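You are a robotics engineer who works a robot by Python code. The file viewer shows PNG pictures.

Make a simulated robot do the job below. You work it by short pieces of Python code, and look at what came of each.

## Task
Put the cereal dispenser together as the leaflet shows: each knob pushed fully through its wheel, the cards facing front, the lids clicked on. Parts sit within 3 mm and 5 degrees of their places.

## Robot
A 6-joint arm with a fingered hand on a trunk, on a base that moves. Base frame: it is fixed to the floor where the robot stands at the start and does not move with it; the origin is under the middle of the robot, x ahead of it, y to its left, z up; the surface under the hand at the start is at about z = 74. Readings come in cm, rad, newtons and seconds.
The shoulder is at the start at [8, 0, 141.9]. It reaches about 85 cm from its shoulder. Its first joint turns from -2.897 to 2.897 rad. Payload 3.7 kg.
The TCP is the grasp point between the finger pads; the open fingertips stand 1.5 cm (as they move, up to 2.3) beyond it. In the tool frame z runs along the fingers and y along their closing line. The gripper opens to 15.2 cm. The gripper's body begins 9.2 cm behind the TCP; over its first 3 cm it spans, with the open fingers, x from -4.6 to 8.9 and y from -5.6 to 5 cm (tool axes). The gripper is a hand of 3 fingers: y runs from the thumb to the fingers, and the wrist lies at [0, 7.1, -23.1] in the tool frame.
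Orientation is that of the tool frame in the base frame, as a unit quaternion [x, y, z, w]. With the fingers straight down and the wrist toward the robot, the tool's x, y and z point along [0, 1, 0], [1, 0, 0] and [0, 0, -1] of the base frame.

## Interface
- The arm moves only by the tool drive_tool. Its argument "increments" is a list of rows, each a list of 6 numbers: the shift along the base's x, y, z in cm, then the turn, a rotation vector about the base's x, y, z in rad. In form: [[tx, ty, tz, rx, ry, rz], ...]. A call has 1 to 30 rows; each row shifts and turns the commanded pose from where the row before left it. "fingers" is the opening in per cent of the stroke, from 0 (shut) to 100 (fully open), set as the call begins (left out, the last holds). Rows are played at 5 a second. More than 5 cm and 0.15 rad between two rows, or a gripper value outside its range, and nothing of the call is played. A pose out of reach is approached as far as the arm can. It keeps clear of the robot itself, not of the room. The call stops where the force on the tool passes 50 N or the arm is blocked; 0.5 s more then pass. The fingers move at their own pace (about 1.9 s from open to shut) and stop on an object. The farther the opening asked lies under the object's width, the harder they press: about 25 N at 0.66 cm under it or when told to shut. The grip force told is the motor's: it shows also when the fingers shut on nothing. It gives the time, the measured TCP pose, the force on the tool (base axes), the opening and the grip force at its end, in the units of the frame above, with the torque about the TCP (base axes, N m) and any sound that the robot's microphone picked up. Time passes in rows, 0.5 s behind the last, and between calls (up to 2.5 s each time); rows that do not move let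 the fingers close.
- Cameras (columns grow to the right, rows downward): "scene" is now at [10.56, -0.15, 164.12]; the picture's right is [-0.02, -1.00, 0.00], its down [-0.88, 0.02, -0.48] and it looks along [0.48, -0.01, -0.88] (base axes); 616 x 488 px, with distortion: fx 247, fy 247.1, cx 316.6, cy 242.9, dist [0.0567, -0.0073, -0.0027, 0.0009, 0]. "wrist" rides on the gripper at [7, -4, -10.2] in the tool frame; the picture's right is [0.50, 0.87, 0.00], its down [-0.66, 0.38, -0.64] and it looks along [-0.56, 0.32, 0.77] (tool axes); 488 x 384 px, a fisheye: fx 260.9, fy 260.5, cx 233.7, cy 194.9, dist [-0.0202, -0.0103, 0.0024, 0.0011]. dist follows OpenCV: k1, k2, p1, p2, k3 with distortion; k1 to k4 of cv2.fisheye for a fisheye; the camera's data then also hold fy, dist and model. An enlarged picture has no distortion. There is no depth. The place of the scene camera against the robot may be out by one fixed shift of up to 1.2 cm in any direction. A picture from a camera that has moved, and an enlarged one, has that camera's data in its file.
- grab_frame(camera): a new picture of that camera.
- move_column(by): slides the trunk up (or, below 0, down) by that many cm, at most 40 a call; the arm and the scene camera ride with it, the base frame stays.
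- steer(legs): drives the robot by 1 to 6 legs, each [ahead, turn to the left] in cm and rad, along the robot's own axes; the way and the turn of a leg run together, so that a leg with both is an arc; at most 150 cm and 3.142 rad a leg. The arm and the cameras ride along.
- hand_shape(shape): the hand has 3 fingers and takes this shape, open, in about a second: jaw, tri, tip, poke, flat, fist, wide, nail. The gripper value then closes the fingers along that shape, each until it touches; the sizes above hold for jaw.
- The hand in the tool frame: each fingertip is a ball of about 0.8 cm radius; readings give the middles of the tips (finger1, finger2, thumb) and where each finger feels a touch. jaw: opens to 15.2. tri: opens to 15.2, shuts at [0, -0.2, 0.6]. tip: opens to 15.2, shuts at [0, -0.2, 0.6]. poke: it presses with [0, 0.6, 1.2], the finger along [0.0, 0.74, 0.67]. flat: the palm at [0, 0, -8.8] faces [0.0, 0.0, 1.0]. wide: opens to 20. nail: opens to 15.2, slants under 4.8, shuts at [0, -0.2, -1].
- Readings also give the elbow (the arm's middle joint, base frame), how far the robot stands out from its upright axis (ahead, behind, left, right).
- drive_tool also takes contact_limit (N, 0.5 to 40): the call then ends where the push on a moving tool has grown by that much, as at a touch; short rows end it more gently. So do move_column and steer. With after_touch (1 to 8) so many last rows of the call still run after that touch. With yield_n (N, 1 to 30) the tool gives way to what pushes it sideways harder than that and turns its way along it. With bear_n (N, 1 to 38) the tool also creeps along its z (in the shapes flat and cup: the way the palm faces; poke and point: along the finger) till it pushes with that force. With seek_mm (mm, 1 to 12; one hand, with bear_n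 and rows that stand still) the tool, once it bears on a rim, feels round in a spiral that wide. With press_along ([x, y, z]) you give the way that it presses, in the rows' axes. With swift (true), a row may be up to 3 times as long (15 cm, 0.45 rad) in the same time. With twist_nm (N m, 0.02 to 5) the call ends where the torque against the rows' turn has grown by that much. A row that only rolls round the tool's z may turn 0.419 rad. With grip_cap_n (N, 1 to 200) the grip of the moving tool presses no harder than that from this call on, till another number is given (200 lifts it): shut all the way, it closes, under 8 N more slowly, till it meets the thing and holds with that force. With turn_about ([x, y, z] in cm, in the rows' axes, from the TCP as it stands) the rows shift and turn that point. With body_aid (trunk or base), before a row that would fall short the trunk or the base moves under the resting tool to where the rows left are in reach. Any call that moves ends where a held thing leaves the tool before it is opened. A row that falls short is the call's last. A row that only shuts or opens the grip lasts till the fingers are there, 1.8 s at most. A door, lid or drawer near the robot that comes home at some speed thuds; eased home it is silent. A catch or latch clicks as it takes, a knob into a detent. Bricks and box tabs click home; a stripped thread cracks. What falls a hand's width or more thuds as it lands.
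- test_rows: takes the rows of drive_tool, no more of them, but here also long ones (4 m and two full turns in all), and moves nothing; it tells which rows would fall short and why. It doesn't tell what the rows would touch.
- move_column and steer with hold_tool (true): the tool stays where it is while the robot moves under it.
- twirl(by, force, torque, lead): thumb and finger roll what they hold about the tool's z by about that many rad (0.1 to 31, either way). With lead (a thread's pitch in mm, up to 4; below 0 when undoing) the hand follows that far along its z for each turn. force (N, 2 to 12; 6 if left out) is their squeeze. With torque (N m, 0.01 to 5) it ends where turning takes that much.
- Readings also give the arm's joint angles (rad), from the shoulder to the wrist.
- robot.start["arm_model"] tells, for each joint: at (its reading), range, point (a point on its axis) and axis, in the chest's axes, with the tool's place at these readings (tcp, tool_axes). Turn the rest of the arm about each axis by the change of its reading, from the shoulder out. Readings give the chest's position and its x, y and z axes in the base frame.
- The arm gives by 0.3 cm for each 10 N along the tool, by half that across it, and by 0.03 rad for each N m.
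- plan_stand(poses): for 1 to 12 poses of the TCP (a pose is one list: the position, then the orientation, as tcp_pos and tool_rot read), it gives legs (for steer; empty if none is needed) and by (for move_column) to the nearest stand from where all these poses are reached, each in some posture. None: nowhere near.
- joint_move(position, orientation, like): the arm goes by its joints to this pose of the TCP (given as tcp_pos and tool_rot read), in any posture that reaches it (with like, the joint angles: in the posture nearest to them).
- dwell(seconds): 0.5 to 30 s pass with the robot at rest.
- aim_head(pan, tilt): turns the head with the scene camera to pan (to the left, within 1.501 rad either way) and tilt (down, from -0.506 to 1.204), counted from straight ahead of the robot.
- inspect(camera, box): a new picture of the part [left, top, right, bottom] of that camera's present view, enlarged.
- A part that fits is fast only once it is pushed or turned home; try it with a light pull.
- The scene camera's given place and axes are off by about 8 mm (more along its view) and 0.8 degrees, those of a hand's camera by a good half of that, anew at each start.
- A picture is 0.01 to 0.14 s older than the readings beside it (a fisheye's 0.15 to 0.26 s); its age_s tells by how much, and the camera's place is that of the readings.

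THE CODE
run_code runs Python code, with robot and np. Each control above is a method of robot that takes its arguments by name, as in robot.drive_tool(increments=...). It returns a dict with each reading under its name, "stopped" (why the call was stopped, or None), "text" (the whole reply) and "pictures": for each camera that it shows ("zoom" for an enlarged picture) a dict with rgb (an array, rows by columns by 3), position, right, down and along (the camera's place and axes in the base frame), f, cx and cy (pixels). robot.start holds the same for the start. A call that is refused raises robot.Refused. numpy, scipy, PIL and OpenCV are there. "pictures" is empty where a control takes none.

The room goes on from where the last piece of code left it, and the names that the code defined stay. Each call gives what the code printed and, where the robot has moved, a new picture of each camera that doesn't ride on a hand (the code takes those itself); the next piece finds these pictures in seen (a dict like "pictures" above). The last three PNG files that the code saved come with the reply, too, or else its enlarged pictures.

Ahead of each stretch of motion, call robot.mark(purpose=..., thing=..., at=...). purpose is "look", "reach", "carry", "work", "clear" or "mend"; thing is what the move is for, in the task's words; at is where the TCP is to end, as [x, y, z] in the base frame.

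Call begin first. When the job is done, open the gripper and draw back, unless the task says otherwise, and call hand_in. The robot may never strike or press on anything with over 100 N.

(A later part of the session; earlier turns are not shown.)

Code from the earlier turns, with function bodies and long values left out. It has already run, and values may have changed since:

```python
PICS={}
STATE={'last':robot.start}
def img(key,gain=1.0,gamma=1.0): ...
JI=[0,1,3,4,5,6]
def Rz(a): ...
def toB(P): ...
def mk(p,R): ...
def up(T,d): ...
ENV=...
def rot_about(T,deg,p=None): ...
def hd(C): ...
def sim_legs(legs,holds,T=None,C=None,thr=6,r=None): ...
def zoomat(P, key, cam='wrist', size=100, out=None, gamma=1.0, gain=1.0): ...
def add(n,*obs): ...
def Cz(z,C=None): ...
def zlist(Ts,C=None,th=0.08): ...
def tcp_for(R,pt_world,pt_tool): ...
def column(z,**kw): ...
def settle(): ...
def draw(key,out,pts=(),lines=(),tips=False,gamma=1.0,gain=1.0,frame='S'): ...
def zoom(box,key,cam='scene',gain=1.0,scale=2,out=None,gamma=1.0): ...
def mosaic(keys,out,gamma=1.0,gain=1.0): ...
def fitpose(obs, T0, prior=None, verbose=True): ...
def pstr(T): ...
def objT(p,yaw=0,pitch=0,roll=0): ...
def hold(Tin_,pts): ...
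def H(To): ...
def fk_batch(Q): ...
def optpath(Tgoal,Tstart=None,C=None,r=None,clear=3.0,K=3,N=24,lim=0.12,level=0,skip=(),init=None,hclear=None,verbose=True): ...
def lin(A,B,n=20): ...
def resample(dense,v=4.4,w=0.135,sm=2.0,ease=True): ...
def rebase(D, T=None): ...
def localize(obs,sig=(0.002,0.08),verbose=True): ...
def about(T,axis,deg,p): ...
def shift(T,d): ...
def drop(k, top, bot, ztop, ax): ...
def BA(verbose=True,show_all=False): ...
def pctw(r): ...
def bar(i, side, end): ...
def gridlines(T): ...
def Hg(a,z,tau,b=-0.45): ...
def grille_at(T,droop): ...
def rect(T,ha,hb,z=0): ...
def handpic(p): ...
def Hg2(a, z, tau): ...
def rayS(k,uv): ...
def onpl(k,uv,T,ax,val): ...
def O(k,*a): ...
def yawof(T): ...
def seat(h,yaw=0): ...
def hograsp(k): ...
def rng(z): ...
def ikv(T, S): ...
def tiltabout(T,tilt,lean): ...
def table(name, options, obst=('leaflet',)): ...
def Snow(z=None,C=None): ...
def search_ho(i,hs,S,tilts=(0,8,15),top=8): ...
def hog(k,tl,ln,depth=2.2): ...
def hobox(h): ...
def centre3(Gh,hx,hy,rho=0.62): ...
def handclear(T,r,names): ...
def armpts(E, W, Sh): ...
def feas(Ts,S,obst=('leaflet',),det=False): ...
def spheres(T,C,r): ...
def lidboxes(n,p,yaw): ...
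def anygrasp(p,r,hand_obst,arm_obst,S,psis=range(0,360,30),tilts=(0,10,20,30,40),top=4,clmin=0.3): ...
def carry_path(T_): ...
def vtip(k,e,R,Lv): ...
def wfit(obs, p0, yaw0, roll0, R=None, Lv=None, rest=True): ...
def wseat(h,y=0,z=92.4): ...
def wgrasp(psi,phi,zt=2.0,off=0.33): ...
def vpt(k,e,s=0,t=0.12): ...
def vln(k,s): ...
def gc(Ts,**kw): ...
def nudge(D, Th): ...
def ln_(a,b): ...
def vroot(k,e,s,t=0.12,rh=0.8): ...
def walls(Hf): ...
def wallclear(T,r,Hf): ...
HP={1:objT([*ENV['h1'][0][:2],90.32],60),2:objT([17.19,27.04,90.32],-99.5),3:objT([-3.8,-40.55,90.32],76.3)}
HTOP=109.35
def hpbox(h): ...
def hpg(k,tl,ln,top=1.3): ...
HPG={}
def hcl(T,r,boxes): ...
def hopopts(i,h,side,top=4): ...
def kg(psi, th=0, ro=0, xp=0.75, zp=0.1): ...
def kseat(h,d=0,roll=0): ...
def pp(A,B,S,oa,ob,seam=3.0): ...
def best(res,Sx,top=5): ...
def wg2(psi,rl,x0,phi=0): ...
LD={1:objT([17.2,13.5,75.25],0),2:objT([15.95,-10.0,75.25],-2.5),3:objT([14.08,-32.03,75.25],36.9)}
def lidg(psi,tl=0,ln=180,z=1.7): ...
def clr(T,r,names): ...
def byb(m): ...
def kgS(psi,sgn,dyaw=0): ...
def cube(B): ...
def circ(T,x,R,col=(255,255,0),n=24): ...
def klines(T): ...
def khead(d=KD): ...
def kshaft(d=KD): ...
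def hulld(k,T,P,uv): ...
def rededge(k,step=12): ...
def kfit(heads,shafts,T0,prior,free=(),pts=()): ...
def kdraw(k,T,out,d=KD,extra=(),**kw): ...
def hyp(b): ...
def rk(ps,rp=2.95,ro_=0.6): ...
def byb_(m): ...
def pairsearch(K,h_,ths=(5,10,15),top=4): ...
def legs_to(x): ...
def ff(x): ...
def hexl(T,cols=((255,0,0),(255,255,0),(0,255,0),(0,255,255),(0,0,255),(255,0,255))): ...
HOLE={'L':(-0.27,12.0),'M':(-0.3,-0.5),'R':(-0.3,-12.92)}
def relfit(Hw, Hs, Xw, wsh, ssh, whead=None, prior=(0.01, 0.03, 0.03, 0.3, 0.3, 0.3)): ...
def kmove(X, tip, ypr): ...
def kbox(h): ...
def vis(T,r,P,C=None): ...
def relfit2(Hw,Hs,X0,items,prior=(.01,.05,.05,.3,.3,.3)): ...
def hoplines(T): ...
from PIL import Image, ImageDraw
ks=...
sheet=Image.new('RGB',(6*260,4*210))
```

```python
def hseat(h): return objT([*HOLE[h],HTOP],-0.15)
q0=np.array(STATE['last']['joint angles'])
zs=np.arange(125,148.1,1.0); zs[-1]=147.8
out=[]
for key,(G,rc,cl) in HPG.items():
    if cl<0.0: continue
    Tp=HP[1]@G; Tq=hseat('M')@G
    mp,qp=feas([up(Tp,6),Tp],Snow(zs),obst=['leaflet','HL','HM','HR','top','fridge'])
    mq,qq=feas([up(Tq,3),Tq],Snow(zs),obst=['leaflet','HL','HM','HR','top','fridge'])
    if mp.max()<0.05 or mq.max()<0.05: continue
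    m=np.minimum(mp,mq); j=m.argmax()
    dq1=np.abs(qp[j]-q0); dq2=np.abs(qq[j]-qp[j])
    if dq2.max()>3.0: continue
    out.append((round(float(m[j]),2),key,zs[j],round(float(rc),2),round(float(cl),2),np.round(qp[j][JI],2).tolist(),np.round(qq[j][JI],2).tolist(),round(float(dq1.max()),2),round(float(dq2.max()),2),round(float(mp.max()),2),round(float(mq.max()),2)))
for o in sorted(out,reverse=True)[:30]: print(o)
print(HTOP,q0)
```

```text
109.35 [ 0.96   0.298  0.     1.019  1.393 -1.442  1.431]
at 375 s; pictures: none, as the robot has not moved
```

```python
out=[]
for key,(G,rc,cl) in HPG.items():
    Tp=HP[1]@G; Tq=hseat('M')@G
    mp,cp,qp=feas([Tp],Snow(zs),obst=['leaflet','HL','HM','HR','top','fridge'],det=True)
    mq,cq,qq=feas([Tq],Snow(zs),obst=['leaflet','HL','HM','HR','top','fridge'],det=True)
    m=np.minimum(mp,mq); j=m.argmax()
    out.append((round(float(m[j]),2),key,zs[j],round(float(rc),2),round(float(cl),2),np.round(qp[j][JI],2).tolist(),np.round(qq[j][JI],2).tolist(),round(float(mp.max()),2),round(float(mq.max()),2)))
for o in sorted(out,reverse=True)[:30]: print(o)
```

```text
(0.6, (4, 20, 150), np.float64(143.0), 6.88, -0.28, [-0.09, 0.12, 1.5, -0.51, -0.7, -2.32], [0.55, 0.44, 1.76, -0.66, -1.4, -2.31], 0.64, 0.74)
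(0.58, (4, 10, 150), np.float64(147.8), 6.8, -0.19, [-0.1, 0.24, 1.26, -0.48, -0.76, -2.36], [0.58, 0.52, 1.55, -0.59, -1.43, -2.33], 0.64, 0.58)
(0.57, (4, 10, 120), np.float64(147.8), 6.86, -0.25, [-0.15, 0.27, 1.21, -0.62, -0.79, -2.28], [0.55, 0.55, 1.47, -0.67, -1.44, -2.33], 0.7, 0.57)
(0.53, (4, 10, 90), np.float64(147.8), 6.88, -0.28, [-0.19, 0.32, 1.14, -0.69, -0.87, -2.27], [0.53, 0.62, 1.37, -0.71, -1.48, -2.35], 0.67, 0.53)
(0.52, (7, 10, 180), np.float64(147.0), 6.88, -0.28, [0.18, 0.36, 1.11, 0.85, -1.26, 1.6], [0.84, 0.5, 1.61, 0.6, -1.48, 2.32], 0.69, 0.54)
(0.52, (7, 10, 150), np.float64(147.8), 6.86, -0.25, [0.14, 0.32, 1.18, 0.76, -1.2, 1.63], [0.79, 0.49, 1.63, 0.5, -1.48, 2.32], 0.75, 0.52)
(0.52, (4, 10, 180), np.float64(147.8), 6.78, -0.1, [-0.04, 0.26, 1.27, -0.32, -0.78, -2.48], [0.63, 0.52, 1.58, -0.48, -1.45, -2.34], 0.52, 0.56)
(0.5, (7, 10, 120), np.float64(147.8), 6.8, -0.22, [0.09, 0.32, 1.18, 0.66, -1.17, 1.69], [0.75, 0.52, 1.59, 0.4, -1.5, 2.33], 0.77, 0.5)
(0.48, (4, 20, 180), np.float64(147.8), 6.78, -0.1, [0.02, 0.16, 1.32, -0.2, -0.58, -2.51], [0.65, 0.38, 1.73, -0.45, -1.3, -2.27], 0.48, 0.7)
(0.48, (4, 10, 60), np.float64(147.8), 6.86, -0.25, [-0.19, 0.39, 1.07, -0.67, -0.94, -2.32], [0.53, 0.69, 1.27, -0.69, -1.53, -2.38], 0.62, 0.48)
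(0.47, (7, 10, 210), np.float64(146.0), 6.86, -0.25, [0.21, 0.42, 1.03, 0.88, -1.33, 1.63], [0.88, 0.55, 1.56, 0.68, -1.52, 2.35], 0.6, 0.53)
(0.46, (7, 10, 90), np.float64(147.8), 6.78, -0.24, [0.04, 0.37, 1.13, 0.56, -1.18, 1.77], [0.73, 0.58, 1.5, 0.34, -1.55, 2.35], 0.73, 0.46)
(0.46, (4, 0, 0), np.float64(147.8), 6.78, -0.1, [-0.1, 0.37, 1.16, -0.41, -0.94, -2.48], [0.61, 0.65, 1.39, -0.51, -1.55, -2.4], 0.53, 0.46)
(0.44, (4, 10, 210), np.float64(147.8), 6.8, -0.19, [-0.01, 0.31, 1.2, -0.21, -0.82, -2.56], [0.67, 0.55, 1.54, -0.38, -1.47, -2.35], 0.44, 0.54)
(0.43, (8, 30, 180), np.float64(145.0), 6.78, -0.1, [0.33, 0.37, 1.01, 1.04, -1.54, 0.84], [0.97, 0.41, 1.69, 0.96, -1.58, 1.66], 0.44, 0.49)
(0.43, (4, 10, 30), np.float64(147.0), 6.8, -0.22, [-0.18, 0.46, 1.0, -0.6, -1.0, -2.39], [0.56, 0.75, 1.18, -0.63, -1.57, -2.41], 0.55, 0.46)
(0.42, (7, 10, 60), np.float64(147.8), 6.8, -0.22, [0.02, 0.44, 1.04, 0.5, -1.21, 1.83], [0.72, 0.65, 1.39, 0.34, -1.59, 2.38], 0.65, 0.42)
(0.42, (7, 0, 0), np.float64(147.8), 6.78, -0.1, [0.12, 0.46, 1.01, 0.69, -1.3, 1.75], [0.81, 0.63, 1.45, 0.53, -1.59, 2.38], 0.62, 0.42)
(0.41, (4, 10, 270), np.float64(147.8), 6.88, -0.28, [-0.01, 0.46, 1.0, -0.2, -0.93, -2.59], [0.69, 0.68, 1.32, -0.32, -1.55, -2.4], 0.41, 0.46)
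(0.41, (4, 10, 240), np.float64(147.8), 6.86, -0.25, [0.0, 0.38, 1.1, -0.17, -0.88, -2.6], [0.69, 0.61, 1.44, -0.33, -1.51, -2.38], 0.41, 0.5)
(0.4, (8, 20, 150), np.float64(147.8), 6.88, -0.28, [0.17, 0.38, 1.01, 0.78, -1.36, 1.02], [0.83, 0.48, 1.57, 0.65, -1.6, 1.74], 0.57, 0.4)
(0.4, (7, 10, 240), np.float64(144.0), 6.8, -0.19, [0.21, 0.49, 1.01, 0.86, -1.42, 1.73], [0.89, 0.63, 1.49, 0.72, -1.61, 2.41], 0.53, 0.49)
(0.4, (4, 10, 300), np.float64(147.0), 6.86, -0.25, [-0.05, 0.51, 0.97, -0.27, -1.02, -2.58], [0.67, 0.76, 1.23, -0.37, -1.6, -2.42], 0.41, 0.42)
(0.4, (4, 10, 0), np.float64(146.0), 6.78, -0.24, [-0.14, 0.5, 0.98, -0.49, -1.05, -2.47], [0.6, 0.79, 1.15, -0.55, -1.61, -2.43], 0.48, 0.44)
(0.39, (7, 20, 240), np.float64(139.0), 6.88, -0.28, [0.28, 0.53, 1.01, 1.01, -1.55, 1.75], [0.97, 0.66, 1.52, 0.91, -1.62, 2.47], 0.44, 0.55)
(0.38, (4, 10, 330), np.float64(146.0), 6.8, -0.22, [-0.1, 0.52, 0.96, -0.38, -1.06, -2.54], [0.64, 0.79, 1.17, -0.45, -1.62, -2.44], 0.45, 0.43)
(0.36, (7, 10, 30), np.float64(147.0), 6.86, -0.25, [0.03, 0.51, 0.97, 0.5, -1.29, 1.88], [0.74, 0.72, 1.31, 0.38, -1.65, 2.41], 0.57, 0.38)
(0.36, (4, 30, 180), np.float64(131.0), 6.78, -0.1, [0.1, 0.09, 1.95, 0.02, -1.0, -2.64], [0.67, 0.55, 2.09, -0.39, -1.64, -2.4], 0.37, 0.74)
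(0.35, (7, 10, 270), np.float64(144.0), 6.78, -0.1, [0.18, 0.56, 0.92, 0.8, -1.45, 1.78], [0.89, 0.7, 1.39, 0.71, -1.66, 2.44], 0.47, 0.44)
(0.34, (8, 20, 180), np.float64(146.0), 6.78, -0.1, [0.25, 0.45, 0.95, 0.91, -1.53, 1.0], [0.92, 0.52, 1.56, 0.86, -1.66, 1.77], 0.45, 0.38)
at 375 s; pictures: none, as the robot has not moved
```

```python
draw('h1a','a.png',lines=[]); 
ks=['h1S','h2S','h3A','h2A']
sheet=Image.new('RGB',(2*700,2*560))
for i,k in enumerate(ks):
    I=img(k).resize((700,556)); ImageDraw.Draw(I).text((3,3),k,fill=(255,0,0)); sheet.paste(I,((i%2)*700,(i//2)*560))
sheet.save('b.png')
zoom([410,300,616,430],'leaf2',out='c.png',gamma=0.6)
```

```text
at 375 s; pictures: a.png, b.png, c.png
```

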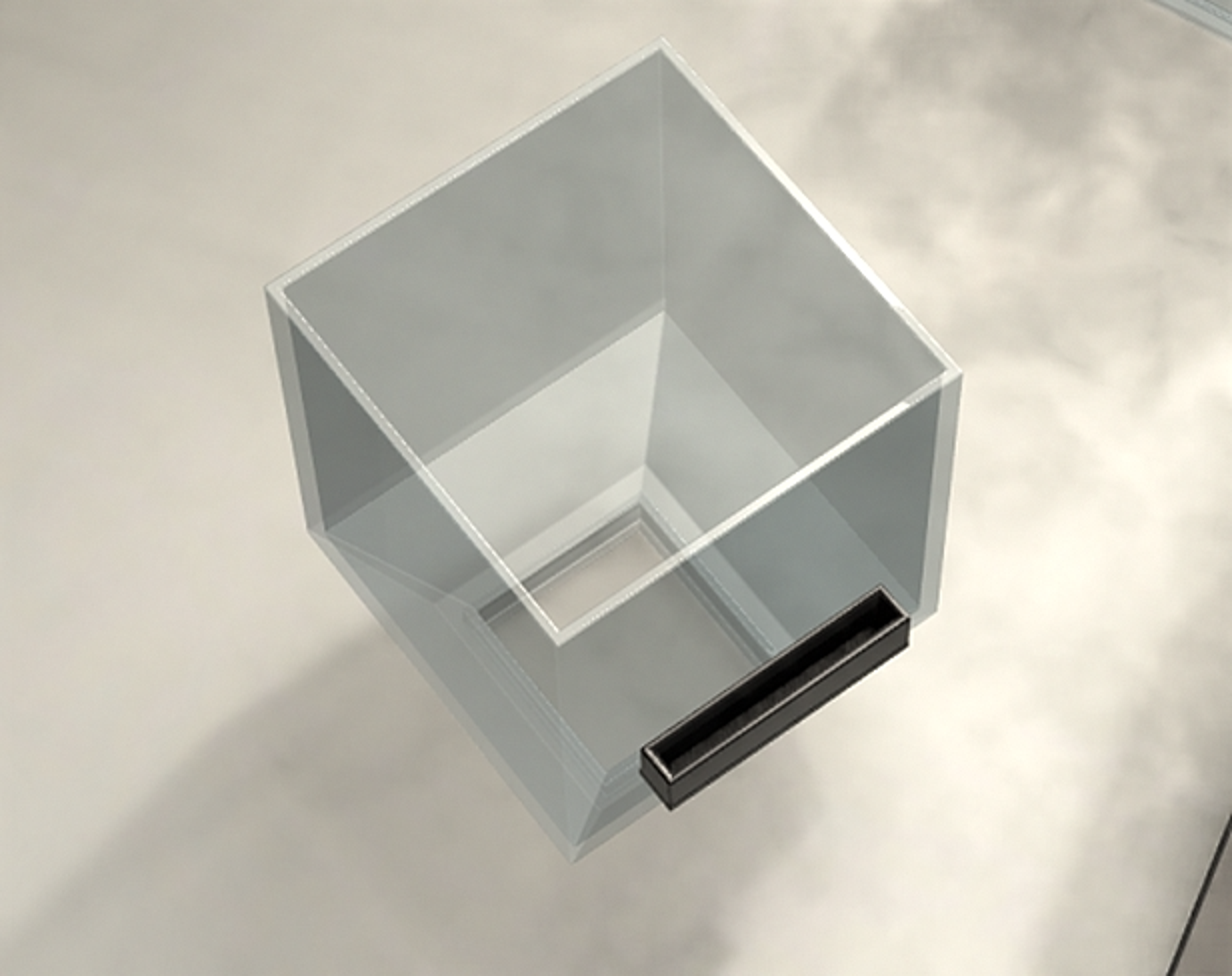

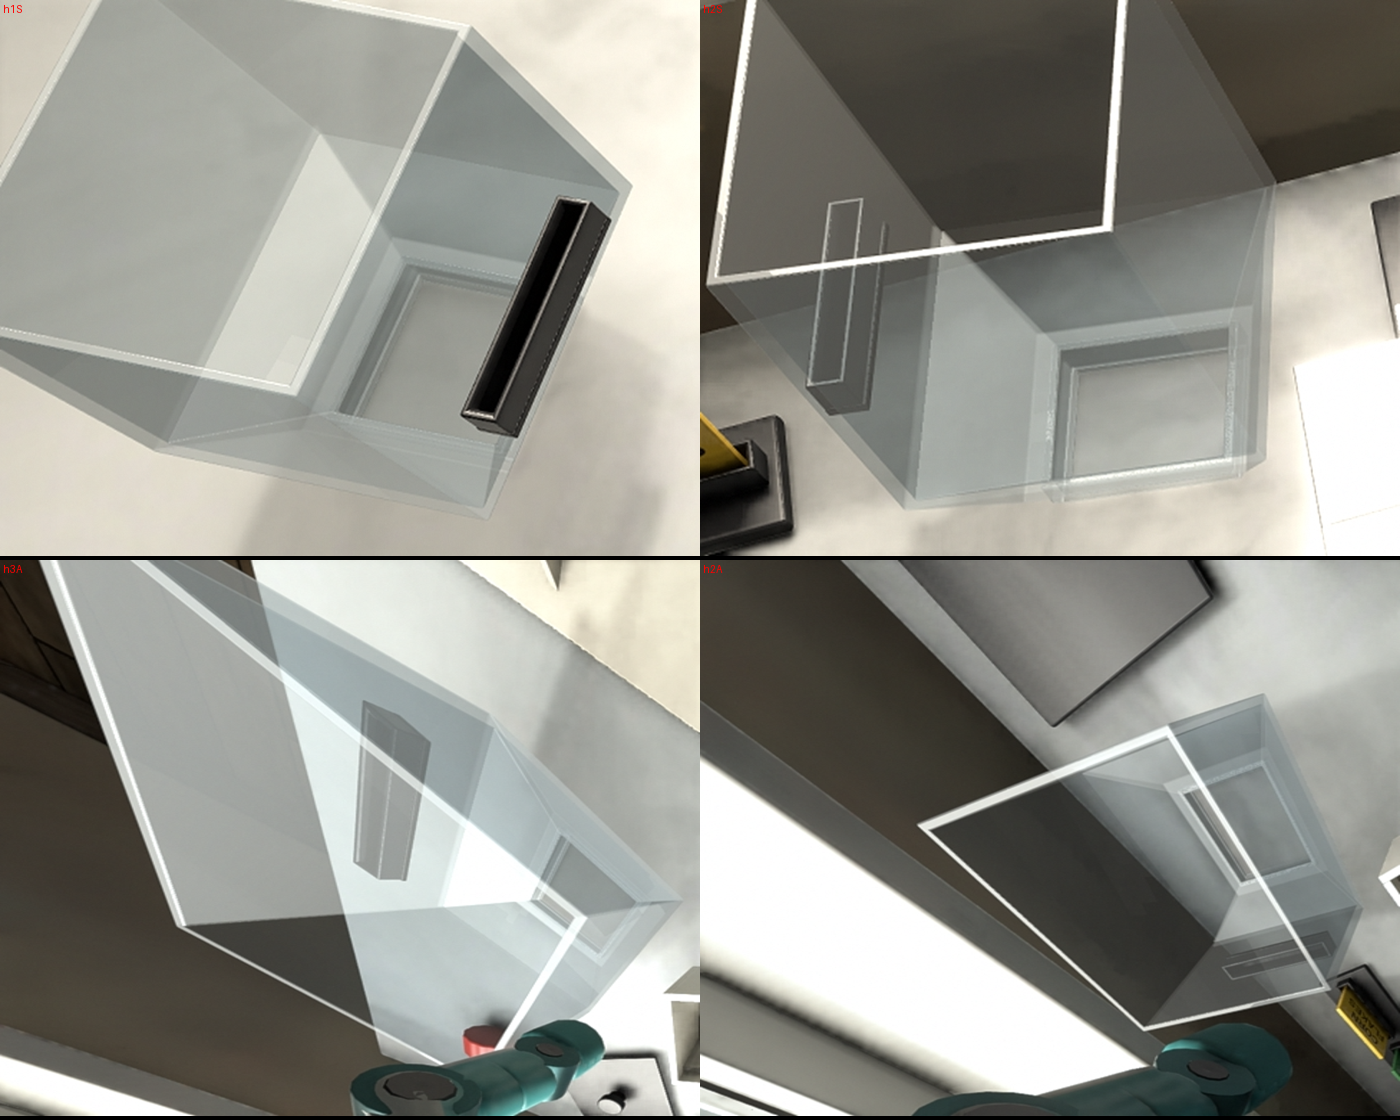

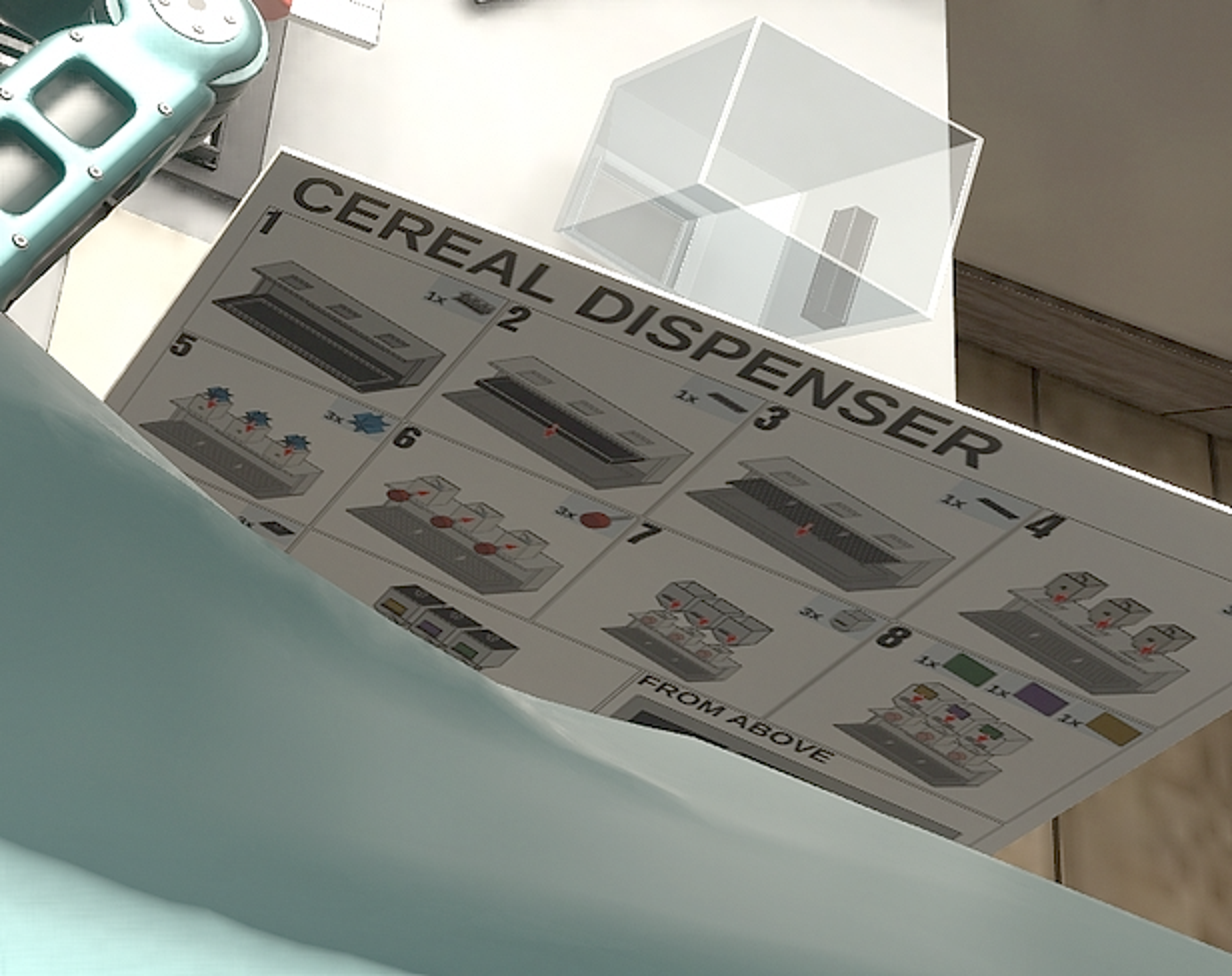

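```python
import itertools,time
SF=np.array([[-57.9,b,h,z] for b in np.arange(-38,46,4.) for h in np.arange(-75,76,15.) for z in list(np.arange(96,145,4.))+[147.8]])
print(len(SF))
t0=time.time()
res2={}
for key,(G,rc,cl) in HPG.items():
    Tp=HP[2]@G
    if handclear(Tp,rc+1.0,['sill','wall'])<0.3: continue
    m,q=feas([Tp],SF,obst=['leaflet','HL','HM','HR','top','fridge','table'])
    if m.max()<0.04: continue
    m1,_=feas([Tp],SF,obst=['leaflet','HL','HM','HR','top','fridge','table','h1'])
    Tq=hseat('L')@G
    mq,qq=feas([up(Tq,2.5),Tq],SF,obst=['leaflet','fridge'])
    j=m.argmax(); j2=mq.argmax()
    print(key,'pick',m[j].round(2),SF[j,1:],'with h1',m1.max().round(2),SF[m1.argmax(),1:],'q7',q[j,6].round(1),'| place L',mq[j2].round(2),SF[j2,1:],'q7',qq[j2,6].round(1),'b range',(SF[mq>0.1,1].min(),SF[mq>0.1,1].max()) if (mq>0.1).any() else None)
print(time.time()-t0)
```

```text
3234
(7, 20, 240) pick 0.14 [ 38.   0. 108.] with h1 0.14 [ 38.   0. 108.] q7 -1.9 | place L 0.64 [ 30.  -75.  147.8] q7 2.3 b range (np.float64(-38.0), np.float64(42.0))
(7, 20, 270) pick 0.34 [ 34.   0. 108.] with h1 0.3 [ 34.  15. 112.] q7 -2.0 | place L 0.51 [ 14.   60.  147.8] q7 2.4 b range (np.float64(-38.0), np.float64(42.0))
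(7, 20, 300) pick 0.3 [ 30.   0. 108.] with h1 0.29 [ 30.   0. 112.] q7 -1.9 | place L 0.43 [ 14.   45.  147.8] q7 2.5 b range (np.float64(-34.0), np.float64(38.0))
(7, 30, 270) pick 0.66 [ 38.   0. 112.] with h1 0.43 [ 34.   0. 124.] q7 -1.9 | place L 0.5 [ 22.  -60.  147.8] q7 2.4 b range (np.float64(-38.0), np.float64(38.0))
(8, 10, 210) pick 0.06 [ 34.   0. 112.] with h1 0.06 [ 34.   0. 112.] q7 -2.4 | place L 0.67 [-14.   75.  147.8] q7 2.3 b range (np.float64(-38.0), np.float64(42.0))
(8, 10, 240) pick 0.23 [ 34.   0. 108.] with h1 0.23 [ 34.   0. 108.] q7 -2.5 | place L 0.63 [-14.   60.  147.8] q7 2.3 b range (np.float64(-38.0), np.float64(42.0))
(8, 10, 270) pick 0.32 [ 30.   0. 112.] with h1 0.32 [ 30.   0. 112.] q7 -2.5 | place L 0.58 [ -2.  -45.  147.8] q7 2.4 b range (np.float64(-34.0), np.float64(38.0))
(8, 10, 300) pick 0.3 [ 30.   0. 112.] with h1 0.3 [ 30.   0. 112.] q7 -2.5 | place L 0.54 [ -2.  -45.  147.8] q7 2.4 b range (np.float64(-34.0), np.float64(34.0))
(8, 10, 330) pick 0.18 [ 26.   0. 112.] with h1 0.18 [ 26.   0. 112.] q7 -2.4 | place L 0.48 [-10.    0.  147.8] q7 2.5 b range (np.float64(-30.0), np.float64(34.0))
(8, 20, 210) pick 0.18 [ 38.   0. 108.] with h1 0.18 [ 38.   0. 108.] q7 -2.5 | place L 0.77 [-14.   75.  147.8] q7 2.2 b range (np.float64(-38.0), np.float64(42.0))
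(9, 0, 0) pick 0.11 [ 22.   0. 112.] with h1 0.11 [ 22.   0. 112.] q7 -2.9 | place L 0.41 [-18.    0.  147.8] q7 2.1 b range (np.float64(-30.0), np.float64(26.0))
(9, 10, 0) pick 0.19 [ 18.   0. 112.] with h1 0.19 [ 18.   0. 112.] q7 -2.8 | place L 0.26 [ -6.  -15.  147.8] q7 2.0 b range (np.float64(-22.0), np.float64(14.0))
(9, 10, 180) pick 0.06 [ 26.   0. 112.] with h1 0.06 [ 26.   0. 112.] q7 -2.9 | place L 0.55 [-22.    0.  147.8] q7 2.1 b range (np.float64(-34.0), np.float64(38.0))
(9, 10, 210) pick 0.15 [ 22.   0. 116.] with h1 0.15 [ 22.   0. 116.] q7 -2.8 | place L 0.56 [-22.    0.  147.8] q7 2.0 b range (np.float64(-38.0), np.float64(30.0))
(9, 10, 240) pick 0.23 [ 14.  15. 112.] with h1 0.23 [ 14.  15. 112.] q7 -2.8 | place L 0.54 [-22.   15.  147.8] q7 2.0 b range (np.float64(-34.0), np.float64(26.0))
(9, 10, 270) pick 0.3 [ 14.   0. 116.] with h1 0.3 [ 14.   0. 116.] q7 -2.7 | place L 0.46 [-18.    0.  147.8] q7 2.0 b range (np.float64(-34.0), np.float64(22.0))
(9, 10, 300) pick 0.3 [ 10.  15. 112.] with h1 0.3 [ 10.  15. 112.] q7 -2.7 | place L 0.39 [-18.   0. 144.] q7 2.1 b range (np.float64(-30.0), np.float64(18.0))
(9, 10, 330) pick 0.28 [ 14.   0. 116.] with h1 0.28 [ 14.   0. 116.] q7 -2.7 | place L 0.3 [-18.   0. 140.] q7 2.2 b range (np.float64(-26.0), np.float64(10.0))
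(10, 10, 0) pick 0.08 [ 22.   0. 112.] with h1 0.08 [ 22.   0. 112.] q7 2.8 | place L 0.04 [-10.   0. 144.] q7 1.5 b range None
(10, 10, 210) pick 0.15 [ 30.   0. 112.] with h1 0.15 [ 30.   0. 112.] q7 2.7 | place L 0.3 [-18.  -15.  147.8] q7 1.5 b range (np.float64(-30.0), np.float64(2.0))
(10, 10, 240) pick 0.3 [ 30.   0. 116.] with h1 0.3 [ 30.   0. 116.] q7 2.7 | place L 0.28 [-22.   15.  147.8] q7 1.5 b range (np.float64(-30.0), np.float64(2.0))
(10, 10, 270) pick 0.35 [ 34.   0. 112.] with h1 0.34 [ 34.   0. 112.] q7 2.6 | place L 0.22 [-14.  -15.  147.8] q7 1.5 b range (np.float64(-26.0), np.float64(2.0))
(10, 10, 300) pick 0.32 [ 30.   0. 116.] with h1 0.32 [ 30.   0. 116.] q7 2.7 | place L 0.14 [-18. -15. 136.] q7 1.7 b range (np.float64(-22.0), np.float64(-10.0))
(10, 10, 330) pick 0.23 [ 26.   0. 112.] with h1 0.23 [ 26.   0. 112.] q7 2.8 | place L 0.06 [-14.  15. 144.] q7 1.5 b range None
(10, 20, 0) pick 0.14 [ 18.   0. 112.] with h1 0.14 [ 18.   0. 112.] q7 2.9 | place L -0.1 [ -2.   0. 136.] q7 1.5 b range None
(10, 20, 330) pick 0.33 [ 30. -15. 116.] with h1 0.33 [ 30. -15. 116.] q7 2.7 | place L -0.03 [-10.  15. 136.] q7 1.5 b range None
(10, 30, 0) pick 0.16 [ 18.   0. 112.] with h1 0.16 [ 18.   0. 112.] q7 2.8 | place L -0.39 [  6.   0. 128.] q7 1.6 b range None
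(11, 10, 240) pick 0.04 [ 26.   0. 112.] with h1 0.04 [ 26.   0. 112.] q7 2.2 | place L 0.04 [-18.   0. 144.] q7 1.0 b range None
(11, 10, 270) pick 0.13 [ 22.   0. 112.] with h1 0.13 [ 22.   0. 112.] q7 2.2 | place L -0.03 [-14. -15. 140.] q7 1.0 b range None
(11, 10, 300) pick 0.1 [ 22.   0. 112.] with h1 0.1 [ 22.   0. 112.] q7 2.2 | place L -0.07 [-10.  15. 144.] q7 0.8 b range None
(11, 20, 240) pick 0.37 [ 26.   0. 108.] with h1 0.34 [ 22.   0. 112.] q7 2.2 | place L 0.14 [-22.   0. 144.] q7 1.0 b range (np.float64(-26.0), np.float64(-18.0))
(11, 20, 270) pick 0.48 [ 26.   0. 116.] with h1 0.48 [ 22.   0. 116.] q7 2.1 | place L 0.0 [-18.  15. 144.] q7 0.8 b range None
(11, 20, 300) pick 0.35 [ 26.   0. 116.] with h1 0.35 [ 26.   0. 116.] q7 2.1 | place L -0.14 [-14.   0. 132.] q7 1.0 b range None
(11, 30, 270) pick 0.59 [ 30.   0. 124.] with h1 0.56 [ 22.  15. 124.] q7 1.9 | place L 0.03 [-22. -15. 132.] q7 1.0 b range None
19.388034343719482
at 375 s; pictures: none, as the robot has not moved
```

```python
zs2=np.r_[np.arange(96,147,2.),147.8]; Sn=Snow(zs2)
for key,(G,rc,cl) in HPG.items():
    Tp=HP[2]@G
    if handclear(Tp,rc+1.0,['sill','wall'])<0.3: continue
    m,c,q=feas([Tp],Sn,obst=['leaflet','HL','HM','HR','top','fridge','table','h1','KL'],det=True); mm=np.minimum(m,c/15)
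    if mm.max()<0.03: continue
    j=mm.argmax(); s=f"{key} pick {m[j]:.2f} clr {c[j]:.1f} z {zs2[j]} q {q[j,JI].round(2)}"
    for h in 'LM':
        Tq=hseat(h)@G; mq,qq=feas([up(Tq,2.5),Tq],Sn,obst=['leaflet','fridge']); j2=mq.argmax()
        s+=f" | {h} {mq[j2]:.2f} z {zs2[j2]} q7 {qq[j2,6]:.1f}"
    print(s)
sheet=Image.new('RGB',(1400,556))
for i,k in enumerate(['l2C','s0d']):
    I=img(k).resize((700,556)); sheet.paste(I,(i*700,0))
sheet.save('a.png')
```

```text
(7, 30, 270) pick 0.26 clr 3.8 z 110.0 q [ 0.06  1.14  0.83 -0.96 -1.51 -1.56] | L 0.42 z 147.8 q7 2.5 | M 0.37 z 144.0 q7 2.3
(8, 10, 300) pick 0.06 clr 11.5 z 112.0 q [ 0.18  1.33  0.53 -0.55 -1.27 -2.15] | L 0.24 z 147.8 q7 2.1 | M 0.20 z 147.8 q7 1.8
(9, 10, 0) pick 0.09 clr 9.5 z 112.0 q [ 0.26  1.31  0.58 -0.09 -1.17 -2.74] | L -0.01 z 147.8 q7 1.6 | M -0.03 z 146.0 q7 1.3
(9, 10, 240) pick 0.16 clr 8.1 z 110.0 q [ 0.15  1.27  0.7  -0.42 -1.22 -2.74] | L 0.02 z 147.8 q7 1.6 | M -0.03 z 147.8 q7 1.3
(9, 10, 270) pick 0.28 clr 8.5 z 114.0 q [ 0.17  1.13  0.85 -0.35 -1.17 -2.72] | L 0.01 z 147.8 q7 1.6 | M -0.00 z 147.8 q7 1.2
(9, 10, 300) pick 0.28 clr 9.6 z 116.0 q [ 0.21  1.09  0.87 -0.25 -1.14 -2.72] | L -0.00 z 147.8 q7 1.6 | M -0.01 z 146.0 q7 1.2
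(9, 10, 330) pick 0.25 clr 8.3 z 112.0 q [ 0.24  1.2   0.82 -0.15 -1.24 -2.74] | L -0.01 z 147.8 q7 1.6 | M -0.03 z 144.0 q7 1.3
(10, 10, 240) pick 0.04 clr 9.0 z 104.0 q [ 0.2   1.46  0.53 -0.02 -1.19  2.96] | L -0.25 z 147.8 q7 1.2 | M -0.26 z 147.8 q7 0.8
(10, 10, 270) pick 0.07 clr 12.0 z 122.0 q [ 0.23  1.1   0.62  0.07 -0.87  2.93] | L -0.24 z 147.8 q7 1.1 | M -0.15 z 147.8 q7 0.7
(10, 10, 300) pick 0.11 clr 10.9 z 122.0 q [ 0.26  1.09  0.63  0.19 -0.87  2.89] | L -0.22 z 147.8 q7 1.1 | M -0.17 z 146.0 q7 0.7
(10, 10, 330) pick 0.10 clr 9.6 z 118.0 q [ 0.29  1.18  0.6   0.28 -0.97  2.89] | L -0.19 z 147.8 q7 1.1 | M -0.19 z 144.0 q7 0.8
(10, 20, 0) pick 0.08 clr 5.2 z 108.0 q [ 0.38  1.34  0.56  0.5  -1.13  2.91] | L -0.24 z 140.0 q7 1.2 | M -0.43 z 134.0 q7 1.1
(10, 20, 330) pick 0.21 clr 6.9 z 122.0 q [ 0.34  0.97  0.78  0.47 -0.84  2.79] | L -0.23 z 140.0 q7 1.1 | M -0.44 z 134.0 q7 1.0
(10, 30, 0) pick 0.13 clr 3.0 z 110.0 q [ 0.45  1.21  0.67  0.7  -1.09  2.87] | L -0.50 z 126.0 q7 1.6 | M -0.77 z 126.0 q7 1.3
(11, 20, 240) pick 0.18 clr 8.0 z 110.0 q [ 0.22  1.24  0.73  0.21 -1.23  2.35] | L -0.35 z 147.8 q7 0.4 | M -0.20 z 147.8 q7 0.0
(11, 20, 270) pick 0.40 clr 6.2 z 114.0 q [ 0.28  1.06  0.97  0.39 -1.2   2.31] | L -0.26 z 147.8 q7 0.3 | M -0.33 z 144.0 q7 0.1
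(11, 20, 300) pick 0.32 clr 4.7 z 116.0 q [ 0.35  1.03  0.89  0.63 -1.11  2.23] | L -0.33 z 144.0 q7 0.4 | M -0.52 z 138.0 q7 0.3
(11, 30, 270) pick 0.50 clr 7.6 z 124.0 q [ 0.26  0.79  1.06  0.41 -0.87  2.15] | L -0.24 z 147.8 q7 0.2 | M -0.47 z 138.0 q7 0.1
at 375 s; pictures: a.png
```

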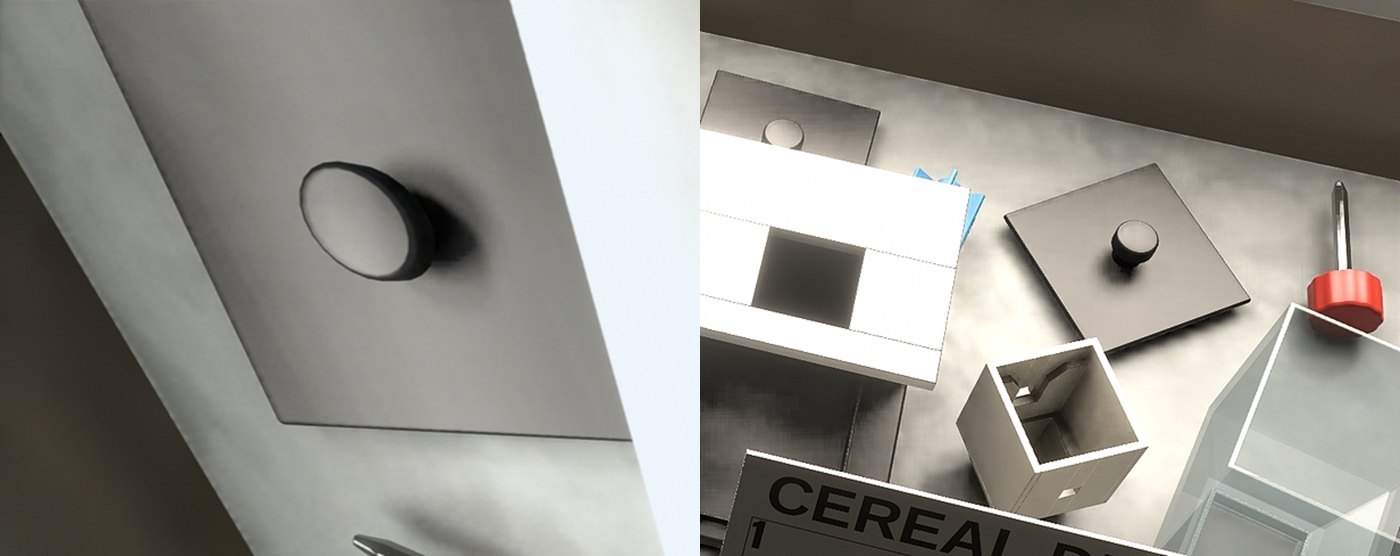

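```python
for h in 'LMR': ENV['T'+h]=hpbox(h)
HOP=['TL','TM','TR']
SF2=np.array([[-57.9,b,h,z] for b in np.arange(-38,46,6.) for h in np.arange(-45,46,15.) for z in np.arange(92,140,4.)])
SE=np.array([[a,-83.2,h,z] for a in (-14,-8,-2.4) for h in np.arange(45,111,15.) for z in np.arange(92,140,4.)])
def lidsearch(i,S,tilts,obst,hn,top=6):
    for tl in tilts:
        out=[]
        for ln in (range(0,360,10) if tl else [0]):
            for dps in ((0,-20,20,-40,40,120,-120) if tl else range(0,360,15)):
                T=LD[i]@mk([0,0,0],Rz(-np.radians(yawof(LD[i]))))@lidg(ln+dps,tl,ln,1.45)
                hc=handclear(T,2.6,hn)
                if hc<0.8: continue
                m,c,q=feas([T],S,obst=obst,det=True); mm=np.minimum(m,c/10); j=mm.argmax()
                if mm[j]>0.03: out.append((round(float(min(mm[j],hc/10)),2),ln,dps,round(float(m[j]),2),round(float(c[j]),1),round(float(hc),1),S[j].tolist()))
        print('lid',i,'tilt',tl)
        for o in sorted(out,reverse=True)[:top]: print('    ',o)
t0=time.time()
lidsearch(1,SF2,(15,20,25,30),HOP+['leaflet','fridge','table','top','HL'],HOP+['top','back','sill','wall','HL','HM'],4)
print(time.time()-t0)
```

```text
lid 1 tilt 15
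     (0.16, 130, 0, 0.17, 1.9, 1.6, [-57.9, 28.0, 0.0, 96.0])
     (0.14, 120, 20, 0.17, 1.8, 1.4, [-57.9, 28.0, 0.0, 96.0])
     (0.1, 110, 40, 0.15, 1.5, 1.0, [-57.9, 28.0, 0.0, 96.0])
     (0.09, 140, -20, 0.16, 1.7, 0.9, [-57.9, 22.0, 0.0, 100.0])
lid 1 tilt 20
     (0.23, 120, 20, 0.27, 2.5, 2.3, [-57.9, 28.0, 0.0, 100.0])
     (0.22, 110, 40, 0.22, 2.6, 2.2, [-57.9, 28.0, 0.0, 100.0])
     (0.19, 130, 0, 0.25, 3.2, 1.9, [-57.9, 28.0, 0.0, 104.0])
     (0.1, 120, 0, 0.1, 3.7, 1.4, [-57.9, 28.0, 0.0, 96.0])
lid 1 tilt 25
     (0.26, 110, 40, 0.26, 2.7, 2.7, [-57.9, 28.0, -15.0, 100.0])
     (0.19, 120, 20, 0.33, 3.2, 1.9, [-57.9, 28.0, 15.0, 96.0])
     (0.15, 120, 40, 0.27, 2.8, 1.5, [-57.9, 22.0, 0.0, 112.0])
     (0.14, 110, 20, 0.14, 4.3, 2.2, [-57.9, 28.0, 0.0, 96.0])
lid 1 tilt 30
     (0.23, 110, 40, 0.3, 3.4, 2.3, [-57.9, 28.0, -15.0, 100.0])
     (0.19, 110, 20, 0.19, 4.3, 2.1, [-57.9, 28.0, 0.0, 92.0])
     (0.13, 120, 20, 0.38, 4.2, 1.3, [-57.9, 28.0, 15.0, 100.0])
     (0.09, 120, 40, 0.3, 3.2, 0.9, [-57.9, 22.0, 0.0, 112.0])
10.569271802902222
at 375 s; pictures: none, as the robot has not moved
```

```python
lidsearch(2,SE,(15,20,25,30),HOP+['leaflet','table','top','HR','sill','wall'],HOP+['top','back','sill','wall','HR','HM'],4)
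lidsearch(3,SE,(0,10,20),HOP+['leaflet','table','top','HR','sill','wall'],HOP+['top','back','sill','wall','HR','HM'],3)
lidsearch(3,SF2,(10,20,25),HOP+['leaflet','table','top','HR','sill','wall'],HOP+['top','back','sill','wall','HR','HM','leaflet'],3)
lidsearch(2,SF2,(10,20,25),HOP+['leaflet','table','top','HR','sill','wall'],HOP+['top','back','sill','wall','HR','HM','leaflet'],3)
```

```text
lid 2 tilt 15
     (0.36, 270, 20, 0.45, 4.9, 3.6, [-2.4, -83.2, 75.0, 96.0])
     (0.32, 290, 0, 0.35, 6.0, 3.2, [-2.4, -83.2, 75.0, 96.0])
     (0.32, 280, 20, 0.32, 6.4, 4.2, [-2.4, -83.2, 75.0, 96.0])
     (0.32, 260, 40, 0.4, 7.8, 3.2, [-2.4, -83.2, 75.0, 100.0])
lid 2 tilt 20
     (0.44, 280, 20, 0.47, 6.3, 4.4, [-2.4, -83.2, 75.0, 100.0])
     (0.36, 270, 40, 0.44, 4.7, 3.6, [-2.4, -83.2, 75.0, 96.0])
     (0.36, 270, 20, 0.57, 7.2, 3.6, [-2.4, -83.2, 75.0, 104.0])
     (0.31, 260, 40, 0.57, 5.6, 3.1, [-2.4, -83.2, 75.0, 100.0])
lid 2 tilt 25
     (0.44, 280, 20, 0.55, 5.5, 4.4, [-2.4, -83.2, 75.0, 104.0])
     (0.36, 270, 40, 0.54, 6.3, 3.6, [-2.4, -83.2, 75.0, 104.0])
     (0.36, 270, 20, 0.63, 7.5, 3.6, [-2.4, -83.2, 75.0, 108.0])
     (0.32, 280, 40, 0.41, 4.1, 3.2, [-2.4, -83.2, 75.0, 96.0])
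lid 2 tilt 30
     (0.36, 270, 40, 0.58, 5.5, 3.6, [-2.4, -83.2, 60.0, 108.0])
     (0.36, 270, 20, 0.66, 6.4, 3.6, [-2.4, -83.2, 45.0, 108.0])
     (0.33, 300, -120, 0.38, 6.0, 3.3, [-2.4, -83.2, 75.0, 100.0])
     (0.31, 280, 20, 0.48, 4.4, 3.1, [-8.0, -83.2, 60.0, 100.0])
lid 3 tilt 0
     (0.65, 0, 315, 0.65, 10.5, 6.7, [-2.4, -83.2, 45.0, 132.0])
     (0.64, 0, 300, 0.78, 11.7, 6.4, [-2.4, -83.2, 45.0, 132.0])
     (0.58, 0, 180, 0.58, 8.8, 6.4, [-14.0, -83.2, 75.0, 128.0])
lid 3 tilt 10
     (0.74, 290, 20, 0.76, 9.1, 7.4, [-2.4, -83.2, 45.0, 132.0])
     (0.74, 270, 40, 0.79, 10.1, 7.4, [-2.4, -83.2, 45.0, 132.0])
     (0.71, 260, 40, 0.91, 11.3, 7.1, [-2.4, -83.2, 45.0, 132.0])
lid 3 tilt 20
     (0.79, 210, 0, 0.93, 13.8, 7.9, [-2.4, -83.2, 90.0, 132.0])
     (0.79, 200, 20, 0.92, 15.3, 7.9, [-2.4, -83.2, 60.0, 132.0])
     (0.78, 190, 20, 0.85, 13.0, 7.8, [-2.4, -83.2, 90.0, 132.0])
lid 3 tilt 10
lid 3 tilt 20
lid 3 tilt 25
lid 2 tilt 10
lid 2 tilt 20
lid 2 tilt 25
at 375 s; pictures: none, as the robot has not moved
```

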